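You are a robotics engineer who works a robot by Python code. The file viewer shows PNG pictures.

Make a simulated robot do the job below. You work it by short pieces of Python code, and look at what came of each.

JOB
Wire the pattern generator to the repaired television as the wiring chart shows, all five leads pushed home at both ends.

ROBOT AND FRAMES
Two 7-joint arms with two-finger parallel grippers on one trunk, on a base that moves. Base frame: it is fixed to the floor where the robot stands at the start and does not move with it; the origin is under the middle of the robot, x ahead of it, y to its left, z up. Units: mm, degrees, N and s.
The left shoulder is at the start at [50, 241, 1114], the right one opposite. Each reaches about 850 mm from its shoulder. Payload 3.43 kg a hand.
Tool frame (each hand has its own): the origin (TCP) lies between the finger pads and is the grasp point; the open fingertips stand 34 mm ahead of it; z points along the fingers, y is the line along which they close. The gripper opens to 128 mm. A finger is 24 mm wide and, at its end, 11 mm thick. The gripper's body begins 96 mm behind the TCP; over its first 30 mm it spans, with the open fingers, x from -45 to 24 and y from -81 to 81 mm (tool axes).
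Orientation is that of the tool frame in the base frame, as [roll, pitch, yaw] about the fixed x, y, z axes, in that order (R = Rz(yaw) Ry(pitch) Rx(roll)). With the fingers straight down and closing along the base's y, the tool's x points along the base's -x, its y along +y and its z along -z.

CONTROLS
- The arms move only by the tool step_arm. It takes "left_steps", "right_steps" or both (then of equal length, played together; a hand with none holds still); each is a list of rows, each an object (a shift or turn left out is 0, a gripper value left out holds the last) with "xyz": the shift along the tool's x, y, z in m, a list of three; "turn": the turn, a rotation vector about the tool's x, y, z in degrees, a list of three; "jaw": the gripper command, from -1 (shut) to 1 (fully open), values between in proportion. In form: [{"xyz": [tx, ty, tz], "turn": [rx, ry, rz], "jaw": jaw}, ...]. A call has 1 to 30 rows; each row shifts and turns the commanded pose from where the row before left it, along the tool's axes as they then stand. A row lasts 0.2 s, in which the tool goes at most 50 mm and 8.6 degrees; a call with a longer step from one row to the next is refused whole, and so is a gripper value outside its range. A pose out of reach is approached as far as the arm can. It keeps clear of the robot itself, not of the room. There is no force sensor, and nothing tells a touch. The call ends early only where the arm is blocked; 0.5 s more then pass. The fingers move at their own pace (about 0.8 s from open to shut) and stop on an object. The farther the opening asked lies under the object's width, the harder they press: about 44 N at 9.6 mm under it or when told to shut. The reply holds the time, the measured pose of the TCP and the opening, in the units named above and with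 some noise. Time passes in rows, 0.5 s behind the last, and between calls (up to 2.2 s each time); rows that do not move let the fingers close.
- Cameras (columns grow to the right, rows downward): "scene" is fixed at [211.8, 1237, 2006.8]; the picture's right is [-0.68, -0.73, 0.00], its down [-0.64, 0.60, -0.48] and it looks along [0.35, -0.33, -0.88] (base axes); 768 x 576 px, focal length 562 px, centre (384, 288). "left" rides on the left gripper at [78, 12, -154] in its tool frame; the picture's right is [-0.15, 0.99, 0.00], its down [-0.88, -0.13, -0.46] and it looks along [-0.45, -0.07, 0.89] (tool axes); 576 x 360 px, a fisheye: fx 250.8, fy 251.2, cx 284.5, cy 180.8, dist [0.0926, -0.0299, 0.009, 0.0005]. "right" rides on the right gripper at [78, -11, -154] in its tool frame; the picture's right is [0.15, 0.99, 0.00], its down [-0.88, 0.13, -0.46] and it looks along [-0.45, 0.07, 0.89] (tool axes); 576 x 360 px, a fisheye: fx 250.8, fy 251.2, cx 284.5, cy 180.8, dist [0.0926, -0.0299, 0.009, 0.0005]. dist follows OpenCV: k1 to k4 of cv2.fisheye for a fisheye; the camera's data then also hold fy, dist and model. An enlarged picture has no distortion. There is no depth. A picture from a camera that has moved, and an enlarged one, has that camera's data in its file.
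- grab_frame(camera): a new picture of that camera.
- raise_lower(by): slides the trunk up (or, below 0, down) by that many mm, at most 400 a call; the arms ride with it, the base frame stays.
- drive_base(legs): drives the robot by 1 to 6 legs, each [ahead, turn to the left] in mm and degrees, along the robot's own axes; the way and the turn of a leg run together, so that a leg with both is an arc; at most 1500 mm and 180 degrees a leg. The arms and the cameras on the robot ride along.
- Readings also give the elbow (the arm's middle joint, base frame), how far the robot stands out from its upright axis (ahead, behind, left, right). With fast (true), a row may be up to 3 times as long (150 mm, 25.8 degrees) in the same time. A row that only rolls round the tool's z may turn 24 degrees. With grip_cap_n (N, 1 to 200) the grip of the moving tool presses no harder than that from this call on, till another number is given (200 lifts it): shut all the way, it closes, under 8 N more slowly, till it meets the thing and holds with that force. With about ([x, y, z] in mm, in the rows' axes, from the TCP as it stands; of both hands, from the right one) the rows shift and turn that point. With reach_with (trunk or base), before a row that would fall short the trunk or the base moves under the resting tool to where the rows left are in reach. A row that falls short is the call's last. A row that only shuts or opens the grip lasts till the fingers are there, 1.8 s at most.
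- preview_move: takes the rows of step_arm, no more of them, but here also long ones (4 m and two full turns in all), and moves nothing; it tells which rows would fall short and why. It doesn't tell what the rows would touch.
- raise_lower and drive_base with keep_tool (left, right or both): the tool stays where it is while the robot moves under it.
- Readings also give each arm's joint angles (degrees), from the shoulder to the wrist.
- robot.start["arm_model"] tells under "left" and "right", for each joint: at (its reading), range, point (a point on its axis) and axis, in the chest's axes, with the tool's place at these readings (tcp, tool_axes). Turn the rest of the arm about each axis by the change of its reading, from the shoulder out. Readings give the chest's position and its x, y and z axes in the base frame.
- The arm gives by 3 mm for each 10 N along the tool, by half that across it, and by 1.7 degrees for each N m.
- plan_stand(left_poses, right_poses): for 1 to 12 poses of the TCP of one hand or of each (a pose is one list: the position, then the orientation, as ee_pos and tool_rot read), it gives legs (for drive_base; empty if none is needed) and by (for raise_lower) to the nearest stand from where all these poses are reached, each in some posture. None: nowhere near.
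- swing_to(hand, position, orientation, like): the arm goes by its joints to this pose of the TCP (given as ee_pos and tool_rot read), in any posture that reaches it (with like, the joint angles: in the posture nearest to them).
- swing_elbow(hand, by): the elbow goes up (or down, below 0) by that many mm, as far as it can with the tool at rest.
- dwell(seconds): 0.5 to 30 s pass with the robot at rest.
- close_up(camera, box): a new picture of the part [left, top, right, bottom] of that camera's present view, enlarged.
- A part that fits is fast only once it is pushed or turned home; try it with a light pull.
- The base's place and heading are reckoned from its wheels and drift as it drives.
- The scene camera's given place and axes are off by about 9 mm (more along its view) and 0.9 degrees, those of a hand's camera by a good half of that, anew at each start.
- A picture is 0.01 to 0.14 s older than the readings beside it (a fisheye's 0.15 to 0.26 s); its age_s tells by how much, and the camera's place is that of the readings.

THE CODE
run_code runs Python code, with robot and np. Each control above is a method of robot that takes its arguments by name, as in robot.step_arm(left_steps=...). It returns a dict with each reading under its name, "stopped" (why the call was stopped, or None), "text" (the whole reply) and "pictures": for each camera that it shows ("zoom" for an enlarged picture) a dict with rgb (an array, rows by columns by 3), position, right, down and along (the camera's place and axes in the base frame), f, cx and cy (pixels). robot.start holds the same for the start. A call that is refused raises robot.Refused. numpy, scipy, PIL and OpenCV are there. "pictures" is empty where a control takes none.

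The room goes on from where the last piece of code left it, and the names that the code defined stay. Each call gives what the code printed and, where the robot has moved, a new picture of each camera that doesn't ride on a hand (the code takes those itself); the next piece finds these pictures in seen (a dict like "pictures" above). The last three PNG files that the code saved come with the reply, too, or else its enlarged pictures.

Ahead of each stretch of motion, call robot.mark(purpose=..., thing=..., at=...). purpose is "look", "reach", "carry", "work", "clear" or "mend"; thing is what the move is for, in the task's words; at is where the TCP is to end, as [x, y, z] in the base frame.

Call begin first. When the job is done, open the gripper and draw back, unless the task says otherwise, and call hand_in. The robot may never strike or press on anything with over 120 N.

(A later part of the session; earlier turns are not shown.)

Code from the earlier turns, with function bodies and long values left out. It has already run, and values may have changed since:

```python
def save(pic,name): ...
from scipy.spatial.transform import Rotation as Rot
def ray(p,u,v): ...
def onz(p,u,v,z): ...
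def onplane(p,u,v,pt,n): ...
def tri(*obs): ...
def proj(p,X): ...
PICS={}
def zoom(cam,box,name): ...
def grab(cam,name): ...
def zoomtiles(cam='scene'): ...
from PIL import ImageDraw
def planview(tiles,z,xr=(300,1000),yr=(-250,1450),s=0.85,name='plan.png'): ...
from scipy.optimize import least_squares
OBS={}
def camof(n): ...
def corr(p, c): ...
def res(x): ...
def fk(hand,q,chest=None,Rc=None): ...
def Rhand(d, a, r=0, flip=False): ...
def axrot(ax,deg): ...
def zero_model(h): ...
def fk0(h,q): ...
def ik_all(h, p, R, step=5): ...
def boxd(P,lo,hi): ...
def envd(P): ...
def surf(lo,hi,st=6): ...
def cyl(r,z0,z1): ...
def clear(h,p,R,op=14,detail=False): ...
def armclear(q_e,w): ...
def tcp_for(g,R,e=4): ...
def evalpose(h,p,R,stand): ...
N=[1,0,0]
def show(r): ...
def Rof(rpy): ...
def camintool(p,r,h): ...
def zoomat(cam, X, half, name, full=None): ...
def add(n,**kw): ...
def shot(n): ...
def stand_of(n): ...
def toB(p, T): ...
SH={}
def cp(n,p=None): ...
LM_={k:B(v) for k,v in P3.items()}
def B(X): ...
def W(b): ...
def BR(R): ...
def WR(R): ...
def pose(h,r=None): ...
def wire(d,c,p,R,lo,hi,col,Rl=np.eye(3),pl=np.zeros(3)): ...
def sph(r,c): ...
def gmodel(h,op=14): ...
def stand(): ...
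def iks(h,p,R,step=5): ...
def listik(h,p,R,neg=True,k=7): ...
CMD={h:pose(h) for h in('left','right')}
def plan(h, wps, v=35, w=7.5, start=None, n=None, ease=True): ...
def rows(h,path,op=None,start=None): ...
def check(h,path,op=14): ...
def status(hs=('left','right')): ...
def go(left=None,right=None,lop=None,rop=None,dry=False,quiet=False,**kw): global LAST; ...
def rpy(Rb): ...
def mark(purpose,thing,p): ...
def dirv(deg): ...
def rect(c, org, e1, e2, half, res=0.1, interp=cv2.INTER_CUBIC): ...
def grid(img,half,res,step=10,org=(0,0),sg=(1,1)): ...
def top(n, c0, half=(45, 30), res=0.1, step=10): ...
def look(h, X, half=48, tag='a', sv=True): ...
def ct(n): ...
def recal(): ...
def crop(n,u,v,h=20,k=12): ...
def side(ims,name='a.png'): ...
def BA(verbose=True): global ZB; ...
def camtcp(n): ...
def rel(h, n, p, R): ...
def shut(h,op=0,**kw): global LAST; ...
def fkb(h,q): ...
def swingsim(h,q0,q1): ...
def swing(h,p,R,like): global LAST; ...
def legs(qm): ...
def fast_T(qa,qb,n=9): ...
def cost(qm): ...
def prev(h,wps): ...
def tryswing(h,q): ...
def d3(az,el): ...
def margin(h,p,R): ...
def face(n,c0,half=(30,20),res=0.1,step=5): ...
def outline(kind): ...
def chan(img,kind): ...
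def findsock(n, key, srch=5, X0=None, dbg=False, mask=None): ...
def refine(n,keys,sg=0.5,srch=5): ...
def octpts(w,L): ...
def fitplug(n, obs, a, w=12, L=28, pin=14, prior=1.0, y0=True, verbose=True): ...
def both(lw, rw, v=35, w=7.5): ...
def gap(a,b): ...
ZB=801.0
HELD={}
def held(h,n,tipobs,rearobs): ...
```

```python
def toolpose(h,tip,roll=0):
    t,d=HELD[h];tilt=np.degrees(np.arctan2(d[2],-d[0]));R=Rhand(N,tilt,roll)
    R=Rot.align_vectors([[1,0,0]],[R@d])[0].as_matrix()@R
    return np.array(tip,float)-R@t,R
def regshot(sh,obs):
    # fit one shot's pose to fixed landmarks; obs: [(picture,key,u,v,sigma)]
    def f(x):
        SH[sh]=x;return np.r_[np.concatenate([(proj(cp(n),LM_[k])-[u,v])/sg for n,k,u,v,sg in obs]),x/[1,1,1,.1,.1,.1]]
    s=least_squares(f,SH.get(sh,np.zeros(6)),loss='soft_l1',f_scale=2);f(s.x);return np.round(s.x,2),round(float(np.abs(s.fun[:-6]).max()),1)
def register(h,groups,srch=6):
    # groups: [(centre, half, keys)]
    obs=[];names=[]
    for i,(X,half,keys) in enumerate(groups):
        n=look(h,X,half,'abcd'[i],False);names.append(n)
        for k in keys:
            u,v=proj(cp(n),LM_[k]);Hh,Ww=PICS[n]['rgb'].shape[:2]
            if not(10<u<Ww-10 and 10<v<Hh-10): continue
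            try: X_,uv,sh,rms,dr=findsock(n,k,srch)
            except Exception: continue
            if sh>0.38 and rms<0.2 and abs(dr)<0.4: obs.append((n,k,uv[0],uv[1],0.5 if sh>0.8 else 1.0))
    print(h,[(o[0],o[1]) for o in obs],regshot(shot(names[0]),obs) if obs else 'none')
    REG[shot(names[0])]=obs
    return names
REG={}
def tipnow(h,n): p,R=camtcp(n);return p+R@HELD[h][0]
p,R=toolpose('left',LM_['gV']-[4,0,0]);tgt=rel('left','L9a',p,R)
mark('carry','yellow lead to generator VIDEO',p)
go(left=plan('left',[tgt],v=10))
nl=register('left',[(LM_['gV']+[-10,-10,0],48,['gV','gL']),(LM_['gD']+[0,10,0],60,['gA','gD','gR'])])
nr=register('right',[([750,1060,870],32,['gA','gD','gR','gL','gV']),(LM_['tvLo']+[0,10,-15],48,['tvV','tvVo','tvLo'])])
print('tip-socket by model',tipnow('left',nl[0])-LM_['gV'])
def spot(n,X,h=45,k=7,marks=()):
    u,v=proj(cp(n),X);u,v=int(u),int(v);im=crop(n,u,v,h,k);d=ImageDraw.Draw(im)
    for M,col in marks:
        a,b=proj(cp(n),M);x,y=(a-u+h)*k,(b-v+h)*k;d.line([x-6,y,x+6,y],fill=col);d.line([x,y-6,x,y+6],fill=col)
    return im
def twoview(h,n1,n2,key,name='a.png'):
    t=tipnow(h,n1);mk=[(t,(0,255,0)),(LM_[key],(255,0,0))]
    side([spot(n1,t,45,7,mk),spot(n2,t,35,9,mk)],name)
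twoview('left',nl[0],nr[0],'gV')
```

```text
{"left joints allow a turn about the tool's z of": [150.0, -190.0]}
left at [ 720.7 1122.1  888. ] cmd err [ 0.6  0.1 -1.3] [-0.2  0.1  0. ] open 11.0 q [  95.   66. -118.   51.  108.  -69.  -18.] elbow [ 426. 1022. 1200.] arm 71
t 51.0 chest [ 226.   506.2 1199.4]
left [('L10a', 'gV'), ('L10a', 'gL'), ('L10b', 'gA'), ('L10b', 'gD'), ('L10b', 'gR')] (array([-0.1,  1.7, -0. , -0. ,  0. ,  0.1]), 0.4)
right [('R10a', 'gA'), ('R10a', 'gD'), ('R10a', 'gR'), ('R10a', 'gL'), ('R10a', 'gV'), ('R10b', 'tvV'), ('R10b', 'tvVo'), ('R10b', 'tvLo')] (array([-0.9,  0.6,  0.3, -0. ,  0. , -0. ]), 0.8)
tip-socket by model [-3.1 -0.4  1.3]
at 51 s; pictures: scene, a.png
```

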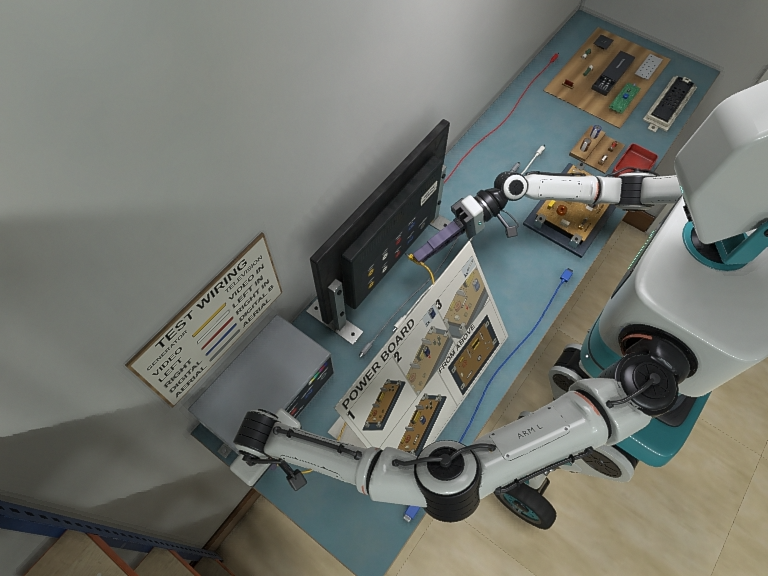

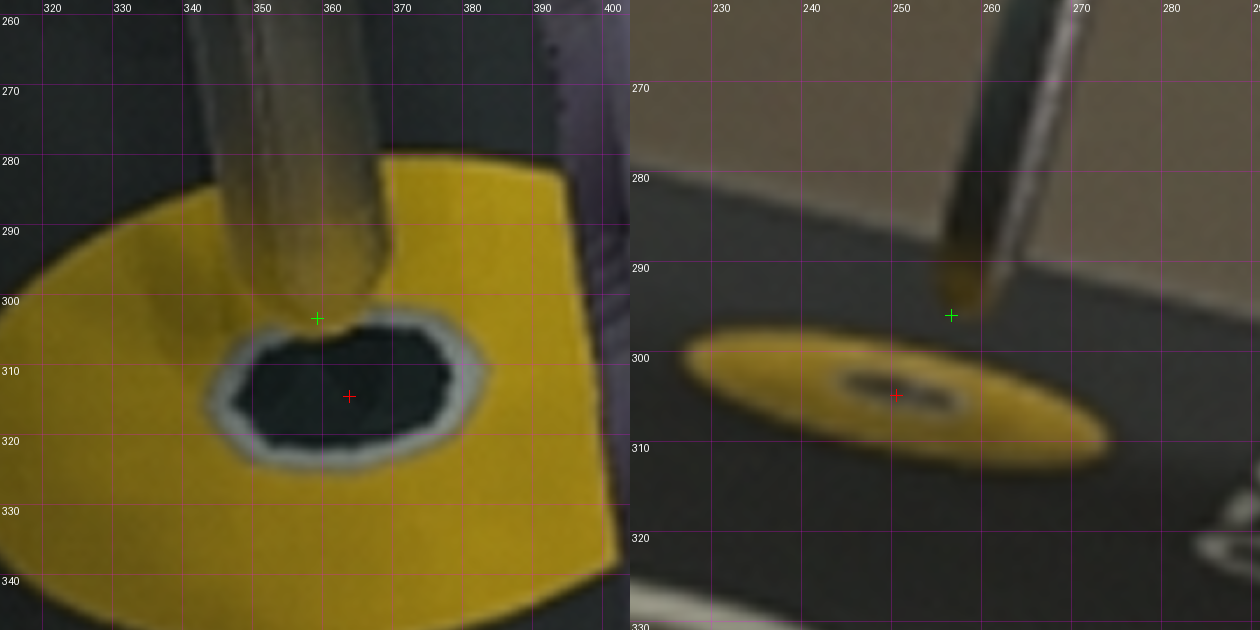

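```python
def shift(h,*ds,hold=0):
    p,R=CMD[h];out=[]
    for d in ds: p=p+np.array(d,float);out.append((p,R))
    return out+[out[-1]]*hold
mark('work','yellow lead into generator VIDEO',CMD['left'][0]+[17.1,0.4,-1.6])
go(left=shift('left',[0.7,0.4,-1.6],[0.6,0,0],[1.8,0,0],[2,0,0],[2,0,0]))
GL=[(LM_['gV']+[-10,-10,0],48,['gV','gL']),(LM_['gD']+[0,10,0],60,['gA','gD','gR'])]
GR=[([750,1060,870],32,['gA','gD','gR','gL','gV']),(LM_['tvLo']+[0,10,-15],48,['tvV','tvVo','tvLo'])]
def report(h,key,own,other,oh,ctr=(0,0,0)):
    a=register(h,own);b=register(oh,other) if oh!='scene' else [look('scene',LM_[key],24,'a',False)]
    t=tipnow(h,a[0]);R=camtcp(a[0])[1];d=R@HELD[h][1]
    with np.printoptions(precision=2): print('tip-socket by model',t-LM_[key],'az,el',np.degrees([np.arctan2(d[1],d[0]),np.arcsin(d[2])]))
    mk=[(t,(0,255,0)),(LM_[key],(255,0,0))];X=LM_[key]+ctr
    side([spot(a[0],X,100,3,mk),spot(b[0],X,75,4,mk)],'a.png');return a,b
report('left','gV',GL,GR,'right',[-8,0,0])
```

```text
{"left joints allow a turn about the tool's z of": [150.0, -190.0]}
left at [ 727.3 1122.5  888.2] cmd err [0.2 0.1 0.5] [-0.2  0.1 -0.1] open 11.0 q [  94.   64. -117.   48.  110.  -69.  -19.] elbow [ 441. 1012. 1197.] arm 68
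t 52.6 chest [ 225.6  505.8 1199.4]
left [('L11a', 'gV'), ('L11a', 'gL'), ('L11b', 'gA'), ('L11b', 'gD'), ('L11b', 'gR')] (array([ 0.3,  0.5, -0.2, -0. , -0. ,  0. ]), 0.3)
right [('R11a', 'gA'), ('R11a', 'gD'), ('R11a', 'gR'), ('R11a', 'gL'), ('R11a', 'gV'), ('R11b', 'tvV'), ('R11b', 'tvVo'), ('R11b', 'tvLo')] (array([-0.9,  0.5,  0.3, -0. ,  0. , -0. ]), 0.7)
tip-socket by model [ 2.97 -0.07 -0.27] az,el [ 0.01 -0.16]
at 53 s; pictures: scene, a.png
```

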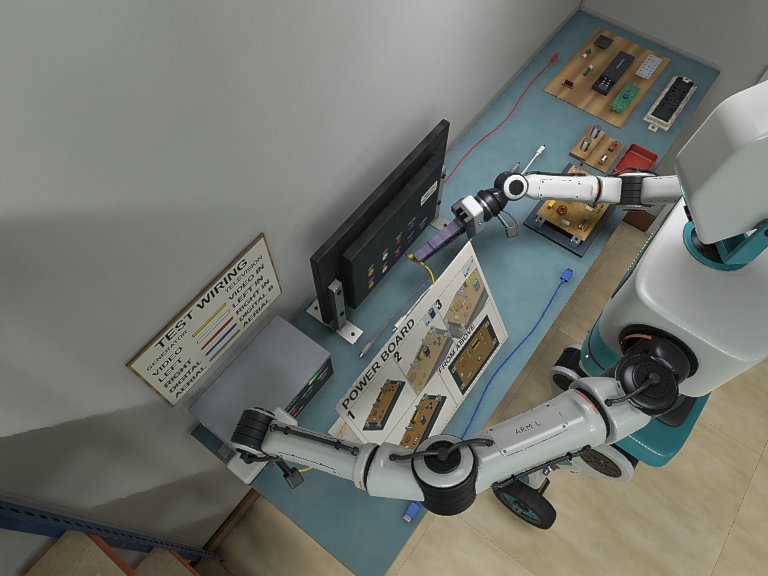

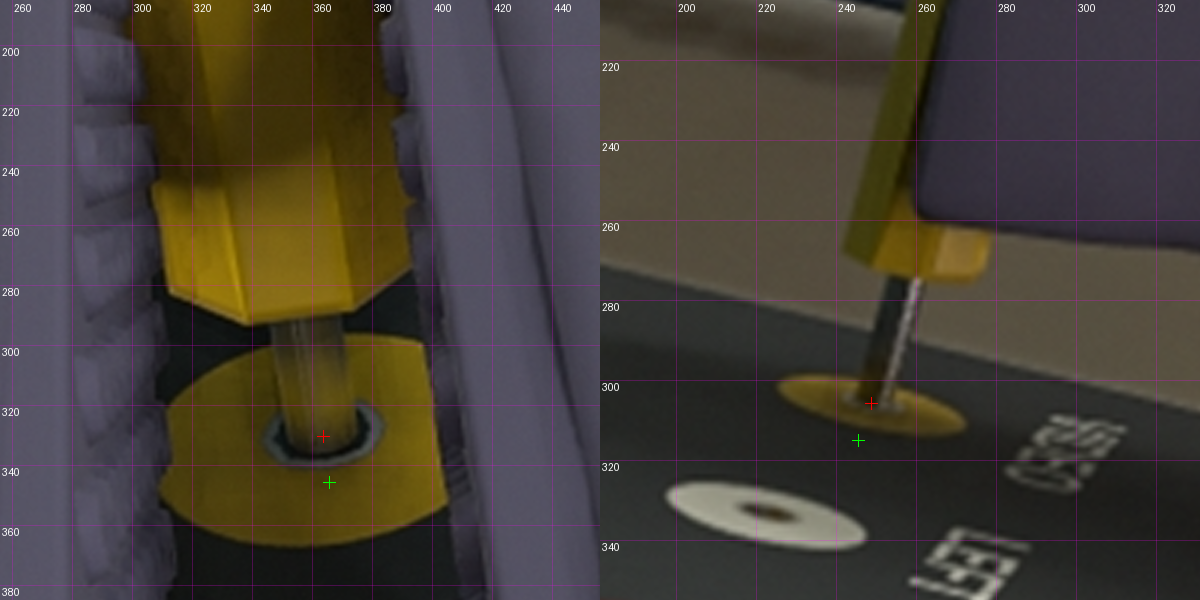

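```python
go(left=shift('left',*[[2.8,0,0]]*5,hold=1))
report('left','gV',GL,GR,'right',[-8,0,0])
```

```text
{"left joints allow a turn about the tool's z of": [150.0, -190.0]}
left at [ 737.  1122.2  889.5] cmd err [-4.1 -0.1  1.8] [-0.3  0.7  0. ] open 11.0 q [  92.   60. -116.   42.  111.  -71.  -21.] elbow [ 455. 1006. 1194.] arm 66
t 54.0 chest [ 224.8  505.9 1199.9]
left [('L12a', 'gL'), ('L12b', 'gA'), ('L12b', 'gD'), ('L12b', 'gR')] (array([-0.8, -1.8, -1.8,  0. , -0.1,  0. ]), 0.4)
right [('R12a', 'gA'), ('R12a', 'gD'), ('R12a', 'gR'), ('R12a', 'gL'), ('R12a', 'gV'), ('R12b', 'tvV'), ('R12b', 'tvVo'), ('R12b', 'tvLo')] (array([-1.4,  0.3,  0.4, -0. , -0. ,  0. ]), 0.5)
tip-socket by model [10.96  0.16  0.19] az,el [ 0.01 -0.92]
at 54 s; pictures: scene, a.png
```

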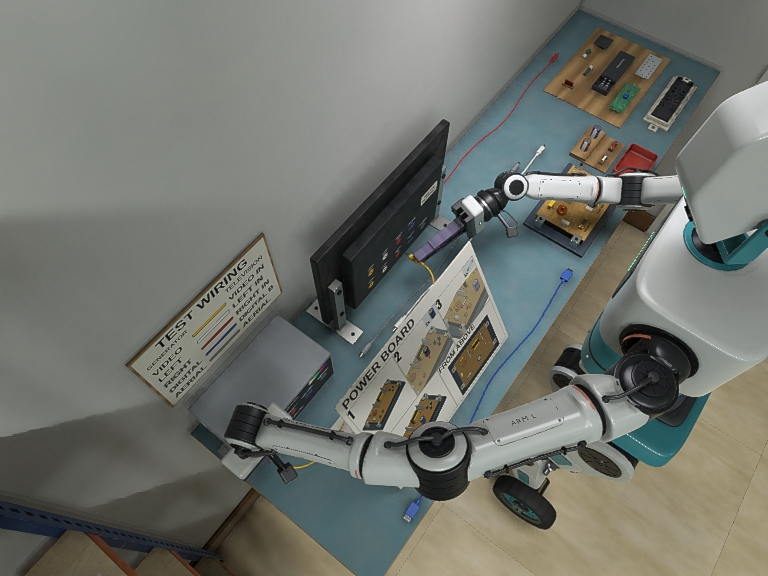

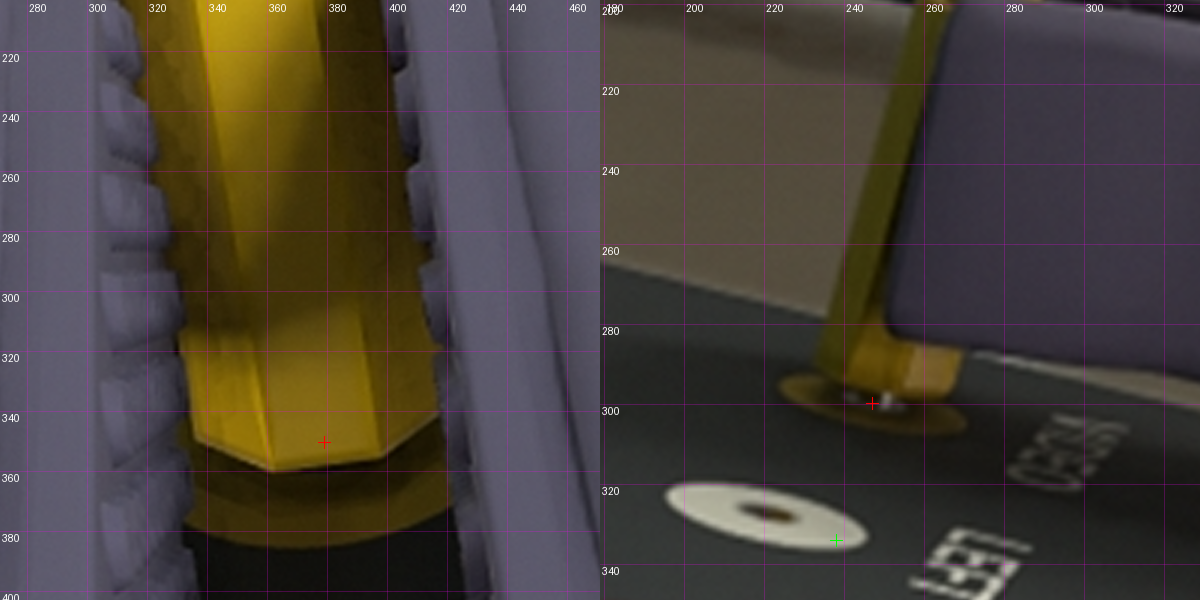

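```python
go(left=shift('left',[2,0,0],[2,0,0],hold=1))
report('left','gV',GL,GR,'right',[-8,0,0])
```

```text
{"left joints allow a turn about the tool's z of": [150.0, -200.0]}
left at [ 739.2 1122.5  888.3] cmd err [-6.   0.1  0.6] [-0.3  1.  -0.1] open 11.0 q [  91.   60. -116.   40.  112.  -71.  -22.] elbow [ 456. 1000. 1195.] arm 64
t 54.6 chest [ 224.4  505.5 1199.9]
left [('L13a', 'gL'), ('L13b', 'gA'), ('L13b', 'gD'), ('L13b', 'gR')] (array([-0. , -0.1,  1.2,  0. ,  0.1, -0. ]), 0.3)
right [('R13a', 'gA'), ('R13a', 'gD'), ('R13a', 'gR'), ('R13a', 'gL'), ('R13a', 'gV'), ('R13b', 'tvV'), ('R13b', 'tvVo'), ('R13b', 'tvLo')] (array([-1.6,  0.5,  0.7, -0.1, -0. ,  0. ]), 0.8)
tip-socket by model [14.29  0.06 -0.44] az,el [-0.1  -1.07]
at 55 s; pictures: scene, a.png
```

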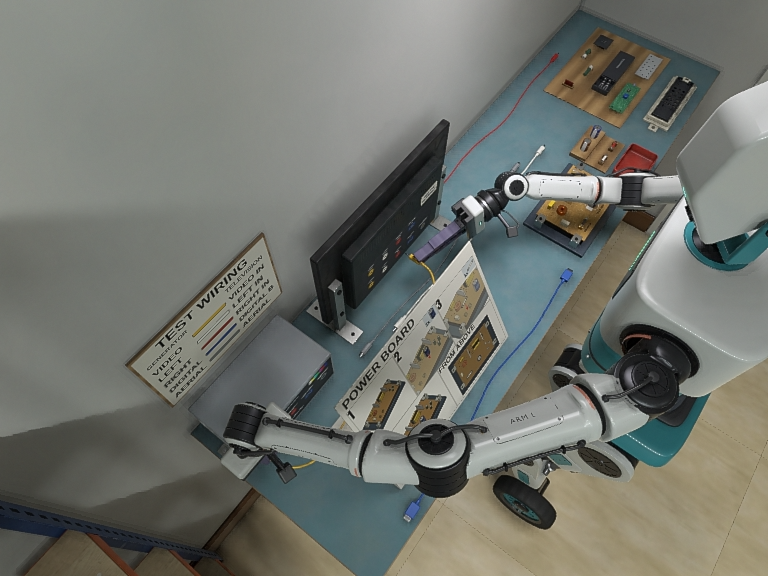

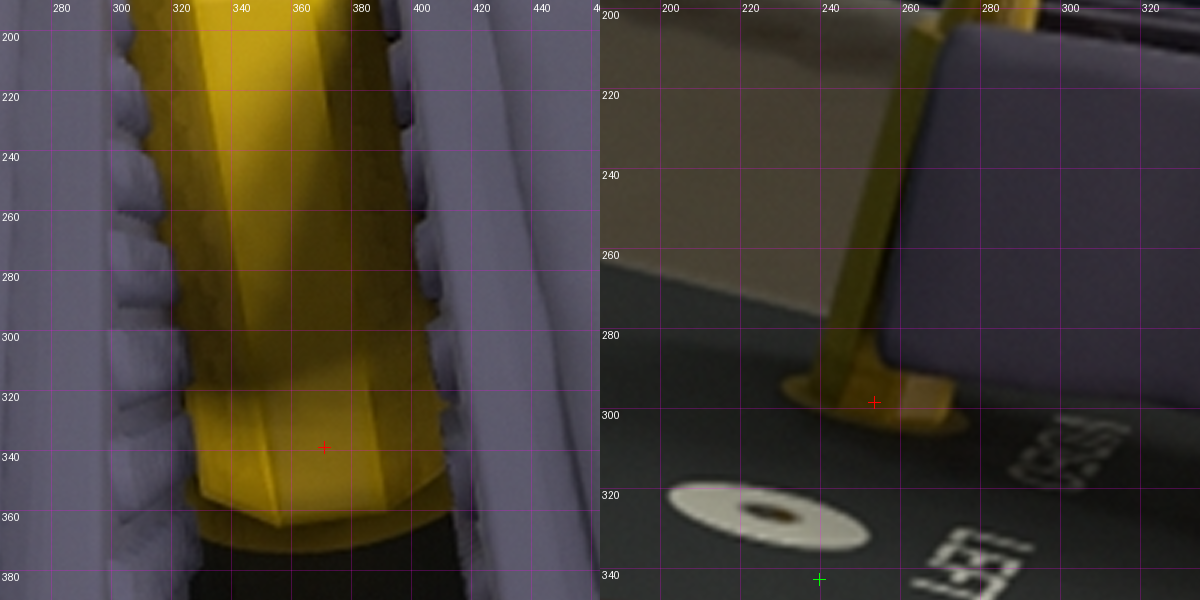

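```python
def gapof(n,key,uvs,roll=0,hh=6):
    up=np.array([0,np.sin(np.radians(roll)),np.cos(np.radians(roll))])
    return [round(float(LM_[key][0]-onplane(cp(n),u,v,LM_[key]+hh*up,up)[0]),2) for u,v in uvs]
print('gap before',gapof('L12a','gV',[(362,360),(398,355)]),'now',gapof('L13a','gV',[(355,365),(391,360)]))
go(left=shift('left',[2,0,0],hold=1))
report('left','gV',GL,GR,'right',[-8,0,0])
```

```text
gap before [2.79, 2.81] now [0.03, 0.04]
{"left joints allow a turn about the tool's z of": [150.0, -200.0]}
left at [ 739.4 1122.4  888.4] cmd err [-7.8  0.1  0.7] [-0.4  1.3 -0.2] open 11.0 q [  91.   59. -115.   39.  112.  -72.  -22.] elbow [ 458.  998. 1192.] arm 63
t 55.1 chest [ 223.   504.4 1199.2]
left [('L14a', 'gL'), ('L14b', 'gA'), ('L14b', 'gD'), ('L14b', 'gR')] (array([-0.2,  0.3, -0. , -0. , -0. ,  0. ]), 0.3)
right [('R14a', 'gA'), ('R14a', 'gD'), ('R14a', 'gR'), ('R14a', 'gL'), ('R14a', 'gV'), ('R14b', 'tvV'), ('R14b', 'tvVo'), ('R14b', 'tvLo')] (array([-1. ,  1.3,  0.5, -0. ,  0.1,  0.1]), 0.5)
tip-socket by model [13.98  0.2  -0.11] az,el [-0.06 -1.44]
at 55 s; pictures: scene, a.png
```

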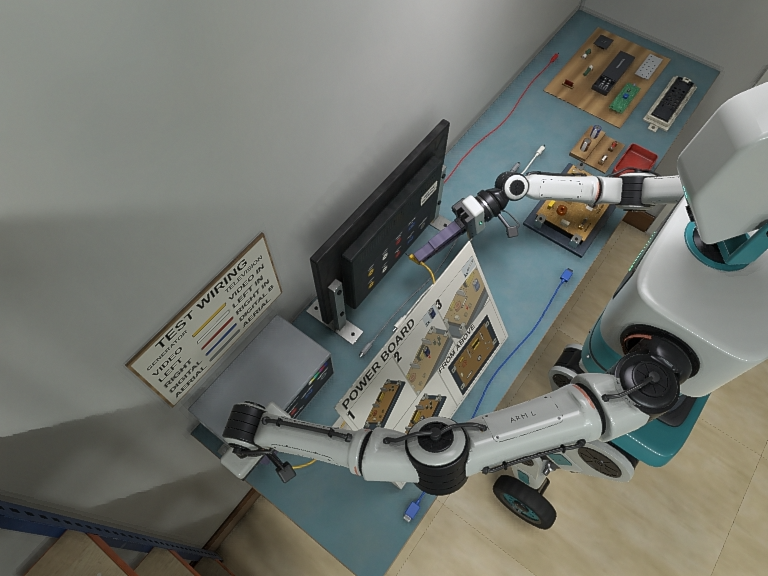

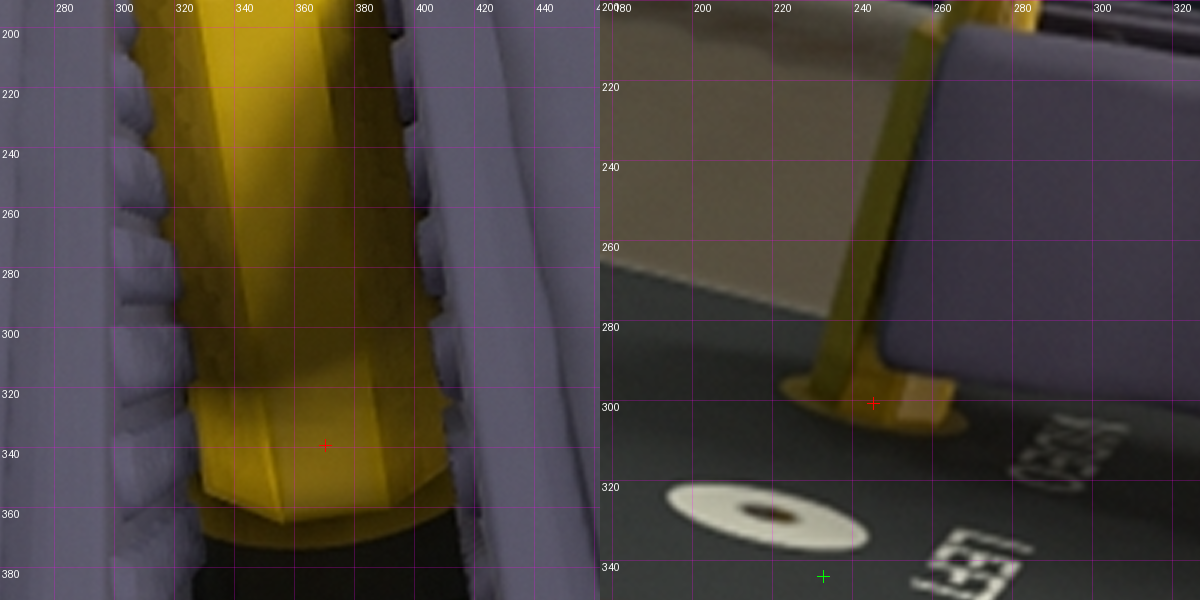

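```python
mark('work','yellow lead in generator VIDEO, light pull',CMD['left'][0]-[11,0,0])
go(left=shift('left',[-4,0,0],[-4,0,0],[-3,0,0]))
report('left','gV',GL,GR,'right',[-8,0,0])
```

```text
{"left joints allow a turn about the tool's z of": [150.0, -190.0]}
left at [ 737.4 1123.1  885.9] cmd err [ 1.2  0.7 -1.8] [-0.  -0.1  0.1] open 11.0 q [  93.   62. -117.   44.  111.  -69.  -20.] elbow [ 447. 1006. 1201.] arm 66
t 56.1 chest [ 225.7  505.  1201.7]
left [('L15a', 'gL'), ('L15b', 'gA'), ('L15b', 'gD'), ('L15b', 'gR')] (array([ 0.2,  1.7, -0.8, -0.1, -0. ,  0. ]), 0.3)
right [('R15a', 'gA'), ('R15a', 'gD'), ('R15a', 'gR'), ('R15a', 'gL'), ('R15a', 'gV'), ('R15b', 'tvV'), ('R15b', 'tvVo'), ('R15b', 'tvLo')] (array([-0.8, -0.3, -0.2,  0. ,  0.1,  0.1]), 0.8)
tip-socket by model [13.96  0.13  0.17] az,el [-0.01  0.06]
at 56 s; pictures: scene, a.png
```

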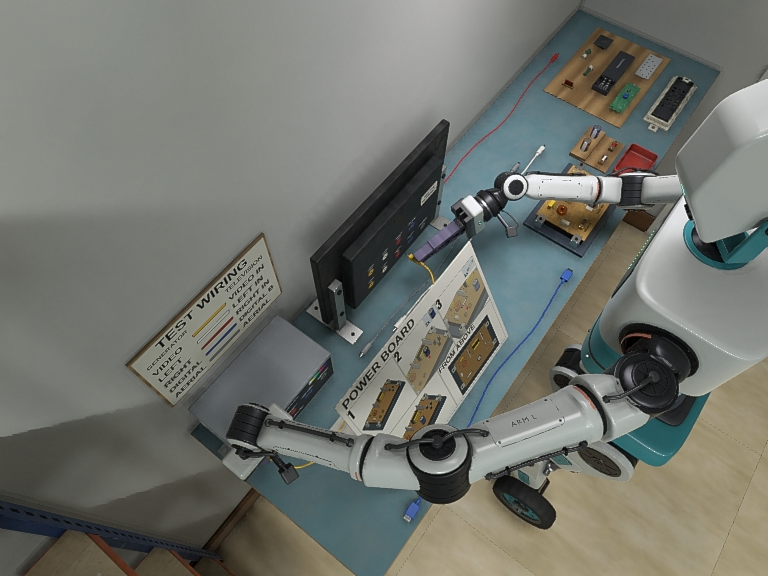

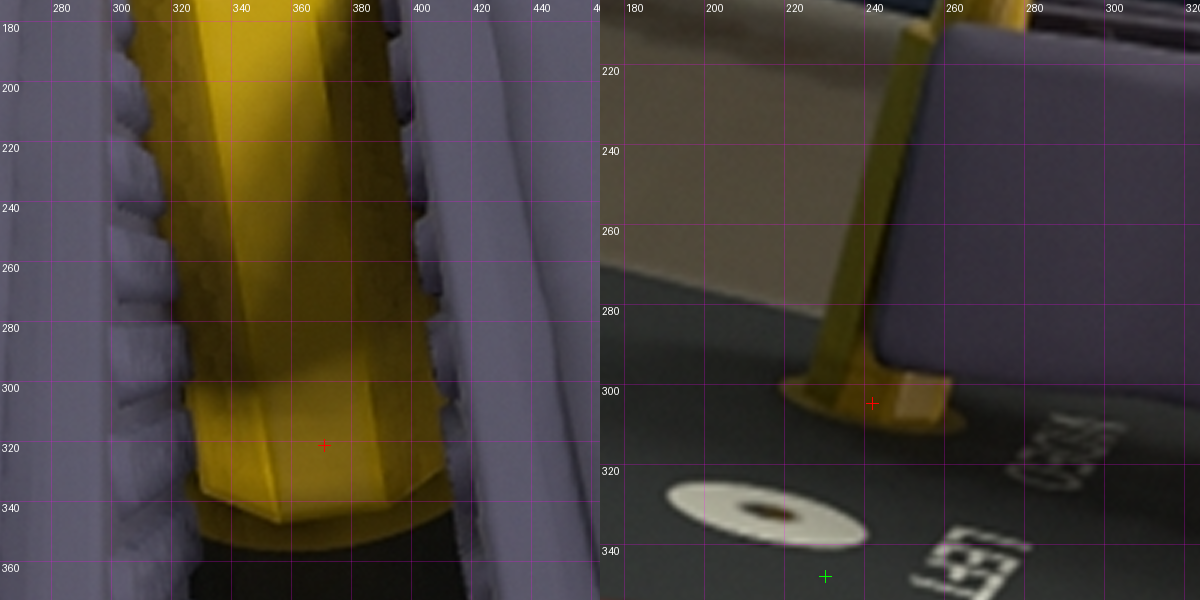

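```python
mark('clear','yellow lead in generator VIDEO',CMD['left'][0]+[-10,0,140])
shut('left',24)
p,R=CMD['left'];lp=plan('left',[(p-40*R[:,2],R),(p+[-8,-10,150],R)],v=22)
nr=register('right',GR)
p,R=toolpose('right',LM_['tvV']-[4,0,0],-70);tgt=rel('right',nr[0],p,R)
rp=plan('right',[(tgt[0]+[-7,-12,0],tgt[1]),tgt],v=18)
print(check('right',rp));go(lp,rp,dry=True)
mark('carry','yellow lead to television VIDEO IN',p)
go(lp,rp)
TVR=lambda key:[(LM_[key]+[-8,0,0],48,['tvV','tvL','tvR','tvD','tvA']),(LM_[key]+[0,-25,45],56,['tvVo','tvLo','tvRo','tvDo','tvV','tvL'])]
a,b=report('right','tvV',TVR('tvV'),None,'scene',[-4,0,0])
```

```text
left at [ 736.5 1123.4  886.3] cmd err [ 0.4  1.1 -1.4] [-0.  -0.1  0.1] open 23.9 q [  93.   62. -118.   45.  111.  -68.  -20.] elbow [ 446. 1008. 1203.] arm 67
t 56.8 chest [ 225.3  505.  1201.7]
right [('R16a', 'gA'), ('R16a', 'gD'), ('R16a', 'gR'), ('R16a', 'gL'), ('R16a', 'gV'), ('R16b', 'tvV'), ('R16b', 'tvVo'), ('R16b', 'tvLo')] (array([-1.2, -0.6,  0.3,  0. ,  0.1,  0.1]), 0.7)
((24.1, 'finger', 'tvbox', 7), np.float64(56.8))
left 9 rows; clearance ((10.2, 'finger', 'gen', 0), np.float64(61.9))
right 9 rows; clearance ((24.2, 'finger', 'tvbox', 7), np.float64(56.8))
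every row is in reach
{"left joints allow a turn about the tool's z of": [150.0, -190.0], "right joints allow a turn about the tool's z of": [140.0, -210.0]}
left at [ 729.  1113.6 1037. ] cmd err [ 0.8  1.2 -0.7] [-0.  -0.2  0.1] open 23.9 q [ 116.   65. -119.   52.  103.  -88.  -15.] elbow [ 422. 1019. 1253.] arm 163
right at [753.2 679.7 904.9] cmd err [-0.8  0.1 -1. ] [-0.1  0.1 -0.1] open 10.5 q [ 37.   4. -51.  76.  72. -35.  38.] elbow [467. 256. 954.] arm 30
t 59.0 chest [ 226.4  505.6 1197.6]
right [('R17a', 'tvV'), ('R17b', 'tvVo'), ('R17b', 'tvV')] (array([-0.7,  0.6,  1.1, -0. , -0. , -0. ]), 0.6)
tip-socket by model [-4.79 -0.39 -1.02] az,el [-0.05 -0.06]
at 59 s; pictures: scene, a.png
```

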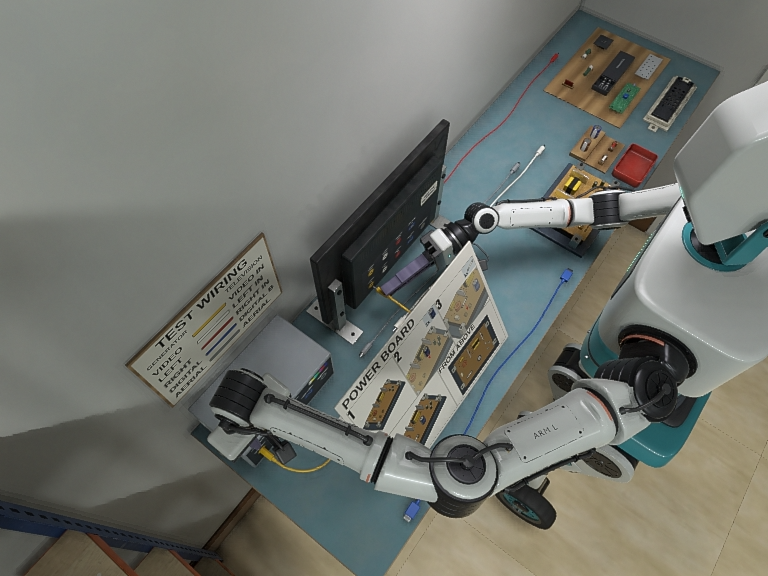

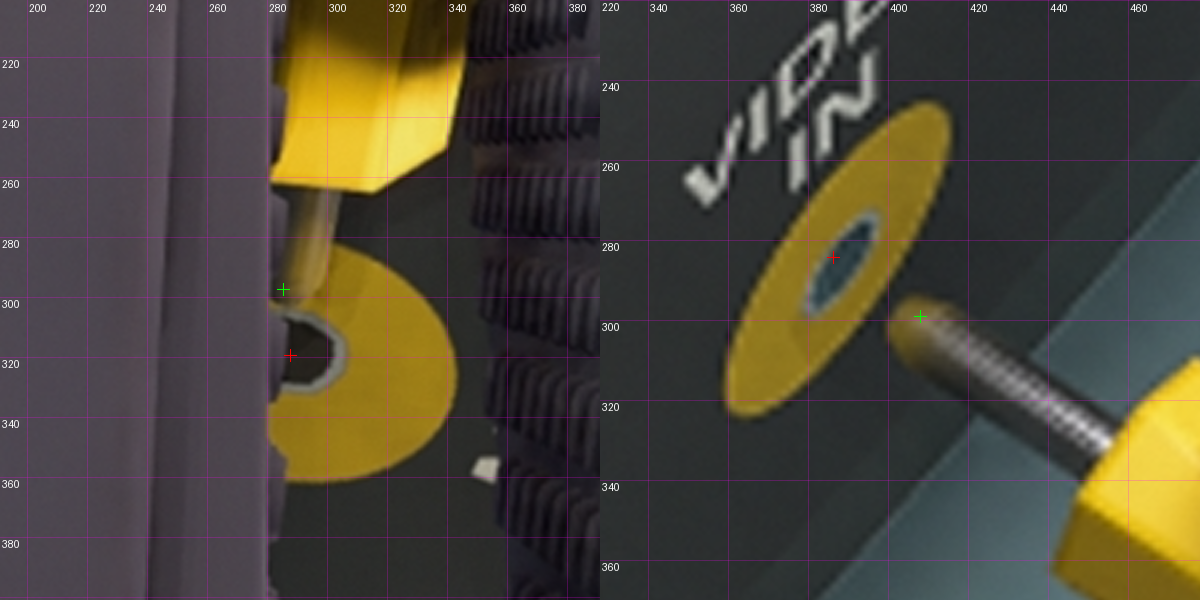

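```python
def reltri(key,views):
    obs=[]
    for v in views:
        n,uv=v[0],np.array(v[1],float);s=np.array(v[2],float) if len(v)>2 else findsock(n,key,4)[1]
        obs.append((cp(n),*(uv+proj(cp(n),LM_[key])-s)))
    X,e=tri(*obs)
    with np.printoptions(precision=2): print('tip - socket',X-LM_[key],e)
    return X-LM_[key]
print(findsock(a[0],'tvV'),findsock(b[0],'tvV'))
off=reltri('tvV',[(a[0],(286,298)),(b[0],(402.5,298.3))])
side([spot(a[0],LM_['tvV']-[3,0,0],35,9),spot(b[0],LM_['tvV']-[3,0,0],35,9)])
```

```text
(array([800.6, 710.3, 893.6]), array([287.3, 319.1]), 0.46, 0.03, -0.02) (array([800.6, 710. , 893.1]), array([387.2, 284.9]), 1.0, 0.05, -0.1)
tip - socket [-3.8   0.28 -0.9 ] [0.2, 0.2]
at 59 s; pictures: a.png
```

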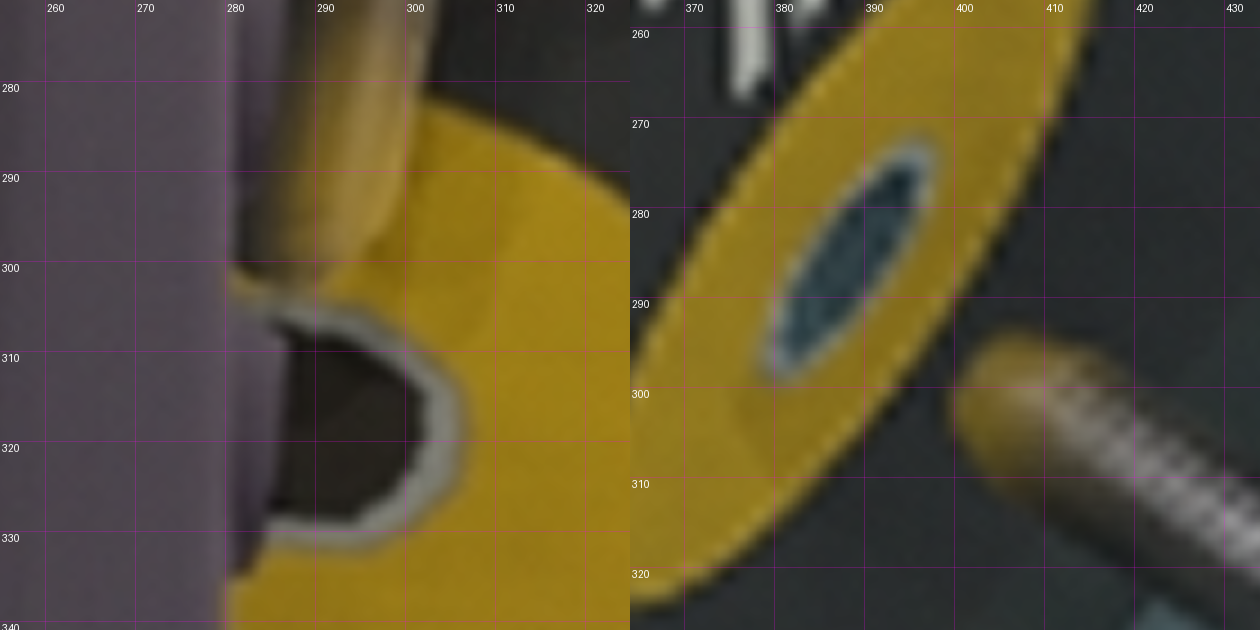

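```python
def feed(h,off,depth=4):
    d=depth-off[0];k=max(2,int(np.ceil((d-1.5)/2.2)))
    return shift(h,[0.8,-off[1],-off[2]],[0.7,0,0],*[[(d-1.5)/k,0,0]]*k)
mark('work','yellow lead into television VIDEO IN',CMD['right'][0]+[17.8,0,0.9])
go(right=feed('right',[-3.8,0.1,-0.9]))
a,b=report('right','tvV',TVR('tvV'),None,'scene',[-6,0,0])
```

```text
{"right joints allow a turn about the tool's z of": [150.0, -210.0]}
right at [759.7 681.5 905.9] cmd err [-2.2  1.9 -0.9] [-0.1  0.1  0. ] open 10.5 q [ 38.   3. -50.  74.  74. -36.  36.] elbow [471. 260. 960.] arm 35
t 60.3 chest [ 226.3  505.7 1197.6]
right [('R18a', 'tvV'), ('R18b', 'tvVo'), ('R18b', 'tvV')] (array([-0.6,  1.3,  0.3, -0. , -0. , -0. ]), 0.2)
tip-socket by model [ 1.27 -0.55 -0.08] az,el [ 0.09 -0.01]
at 60 s; pictures: scene, a.png
```

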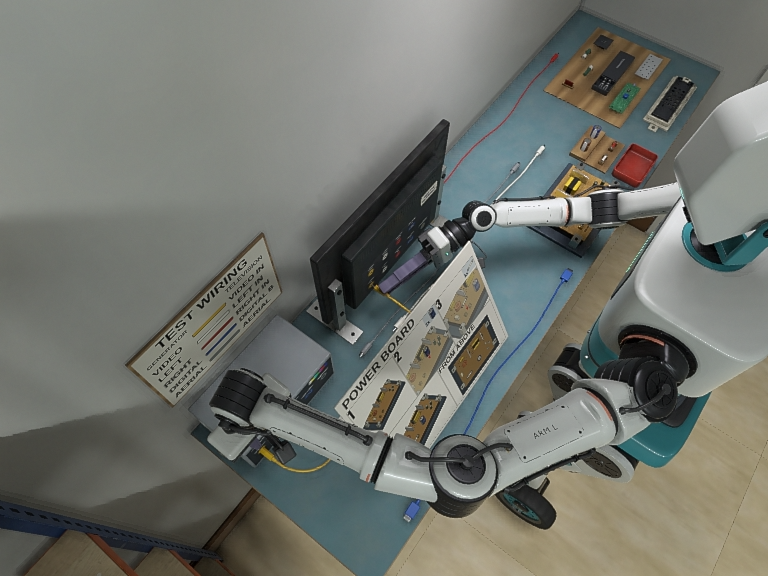

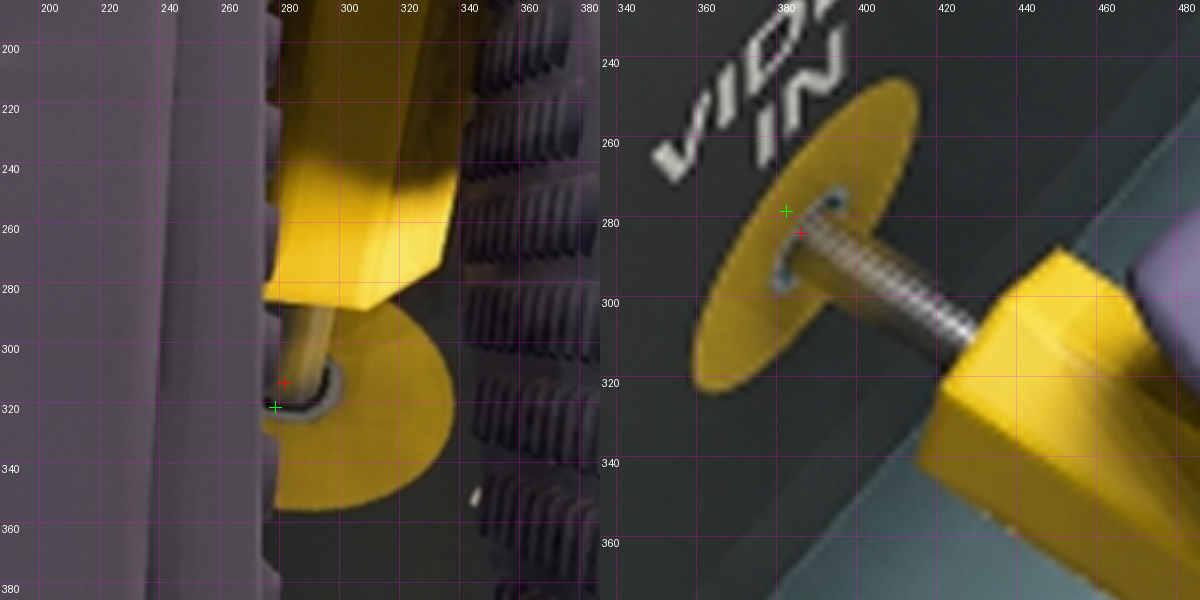

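```python
go(right=shift('right',*[[3,0,0]]*6,hold=1))
a,b=report('right','tvV',TVR('tvV'),None,'scene',[-6,0,0])
```

```text
{"right joints allow a turn about the tool's z of": [150.0, -200.0]}
right at [771.3 679.9 906.2] cmd err [-8.6  0.3 -0.6] [-0.2  0.6  1. ] open 10.5 q [ 40.   1. -49.  69.  78. -38.  31.] elbow [478. 267. 965.] arm 40
t 61.8 chest [ 223.6  505.8 1196.3]
right [('R19b', 'tvVo')] (array([ 0.5,  0.9, -0.2, -0. ,  0. ,  0. ]), 0.1)
tip-socket by model [11.82 -1.17 -0.34] az,el [ 1.17 -0.51]
at 62 s; pictures: scene, a.png
```

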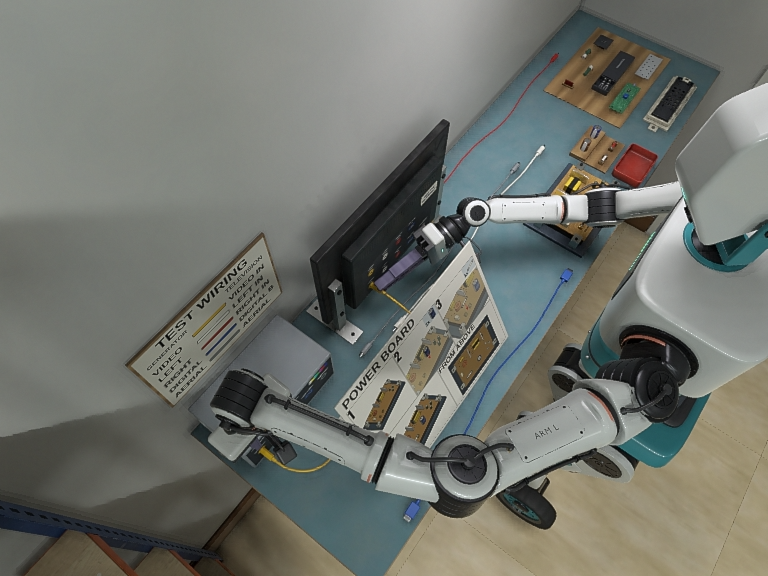

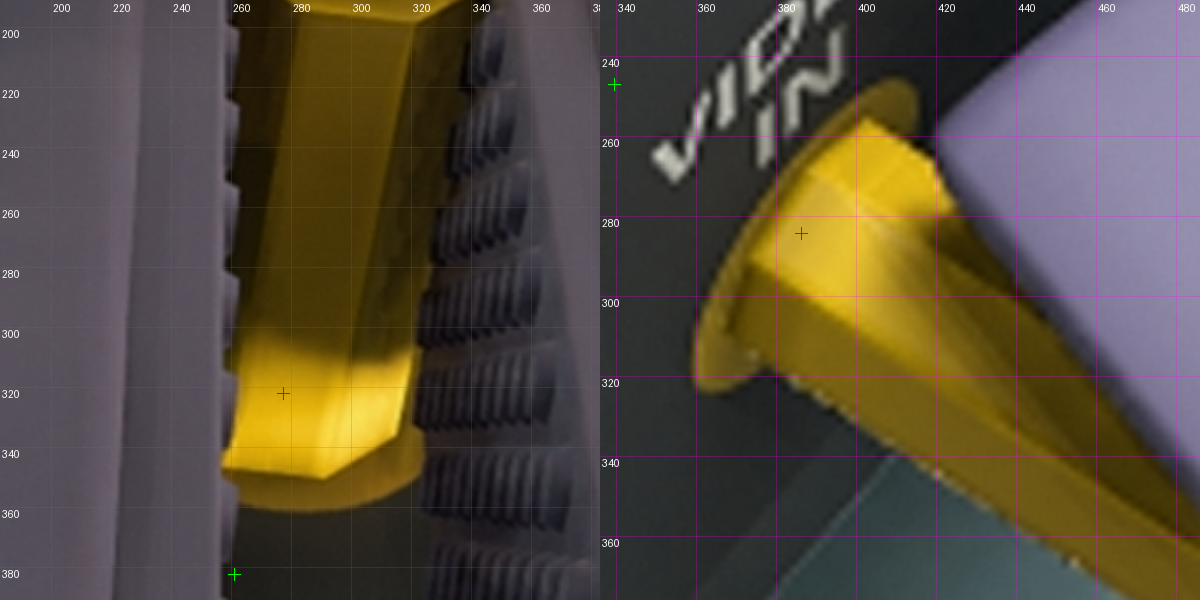

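```python
print(gapof(b[0],'tvV',[(388-.9,268-.6)],-2.5,6.49),gapof(b[0],'tvV',[(373.5-.9,290.5-.6)],42.5,6.49))
b0=b[0]
go(right=shift('right',[2.5,0,0],hold=1))
a,b=report('right','tvV',TVR('tvV'),None,'scene',[-6,0,0])
side([crop(b0,392,285,45,7),crop(b[0],392,285,45,7)],'b.png')
```

```text
[0.16] [0.3]
{"right joints allow a turn about the tool's z of": [150.0, -200.0]}
right at [771.6 679.8 906.2] cmd err [-10.8   0.2  -0.6] [-0.1  0.7  1.3] open 10.5 q [ 40.   1. -49.  69.  79. -38.  31.] elbow [479. 268. 968.] arm 43
t 62.3 chest [ 223.2  505.6 1196.3]
right [('R20b', 'tvVo')] (array([-0.6,  0.7,  0.1, -0. , -0. ,  0. ]), 0.1)
tip-socket by model [13.73  0.84 -0.14] az,el [ 1.48 -0.67]
at 62 s; pictures: scene, a.png, b.png
```

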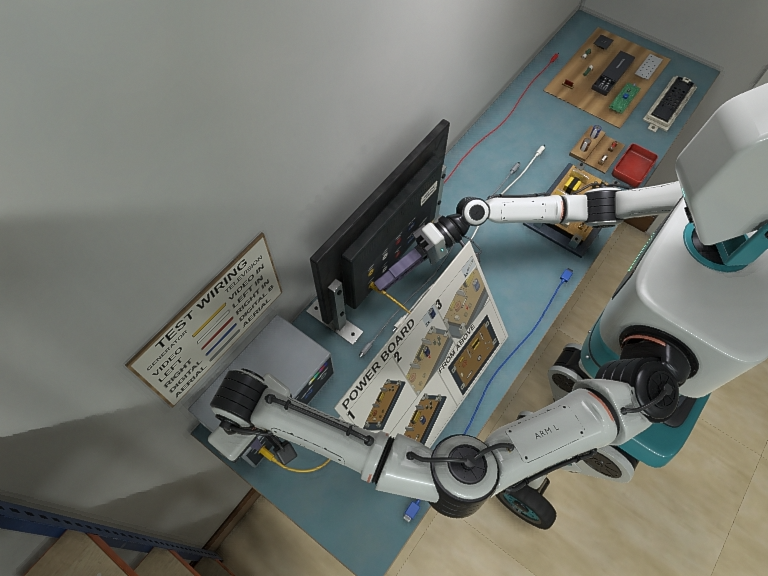

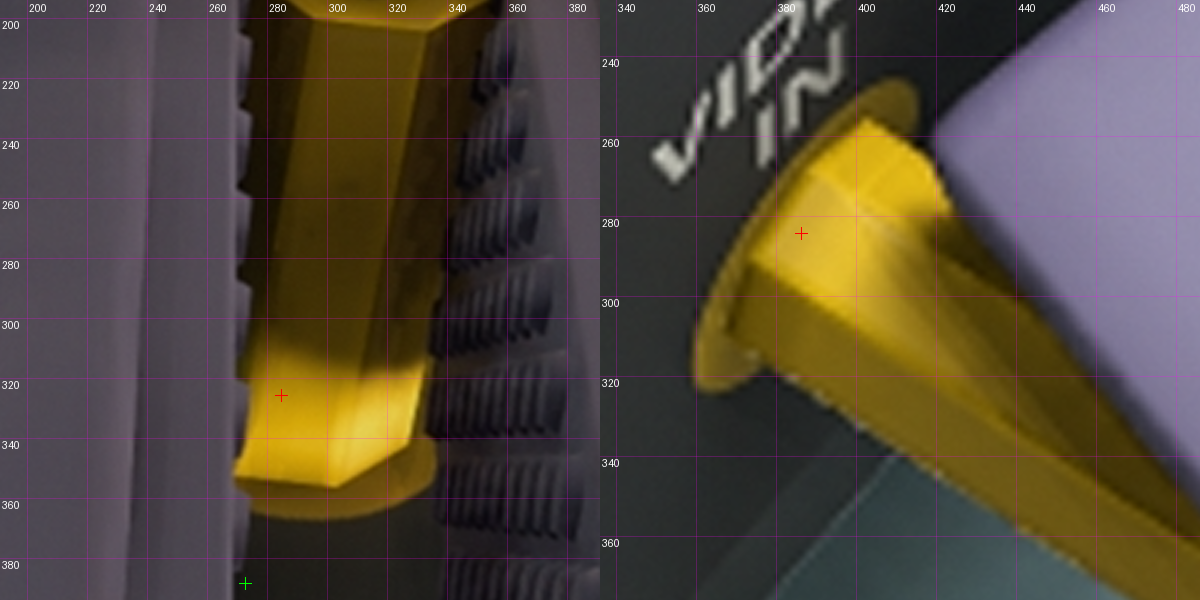

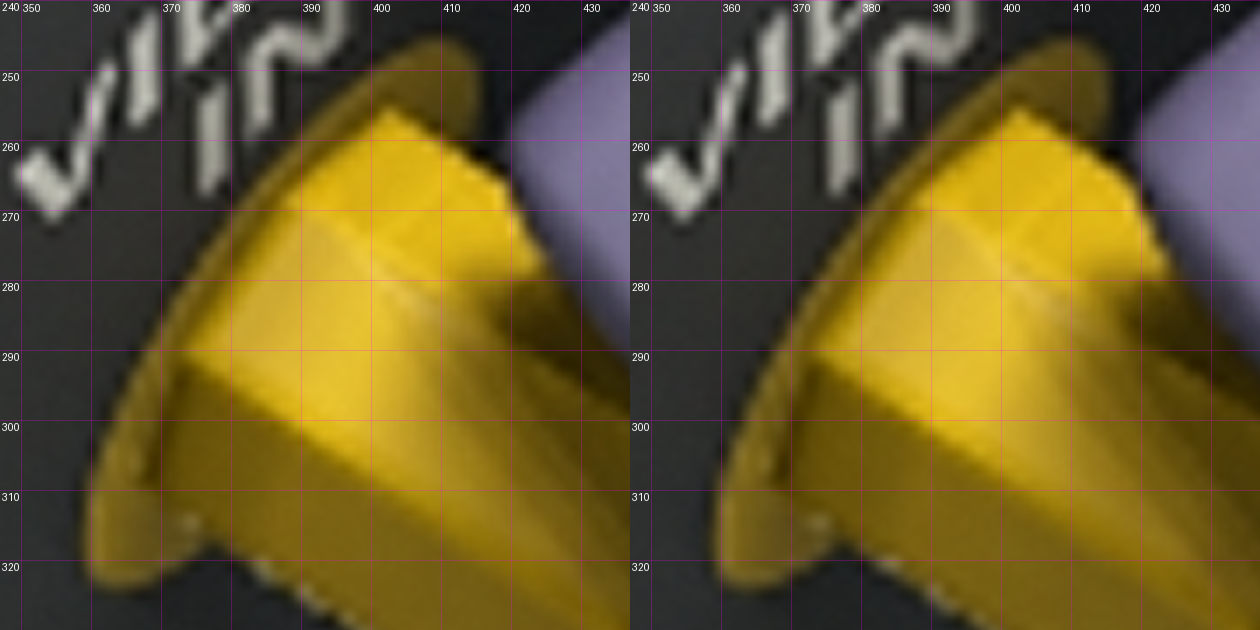

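```python
mark('work','yellow lead in television VIDEO IN, light pull',CMD['right'][0]-[11.5,0,0])
go(right=shift('right',[-4,0,0],[-4,0,0],[-3.5,0,0]))
b=[look('scene',LM_['tvV'],24,'a',False)]
side([crop(b0,392,285,45,7),crop(b[0],392,285,45,7)],'b.png')
n=look('left',[720,760,ZB],75,'a');print(n)
```

```text
{"right joints allow a turn about the tool's z of": [150.0, -200.0]}
right at [772.5 679.9 904.7] cmd err [ 1.7  0.3 -2.1] [-0.2  0.2  0.1] open 10.5 q [ 39.   2. -49.  71.  76. -36.  33.] elbow [477. 266. 967.] arm 42
t 63.2 chest [ 225.7  507.5 1197.1]
L21a
at 63 s; pictures: scene, b.png, L21a.png
```

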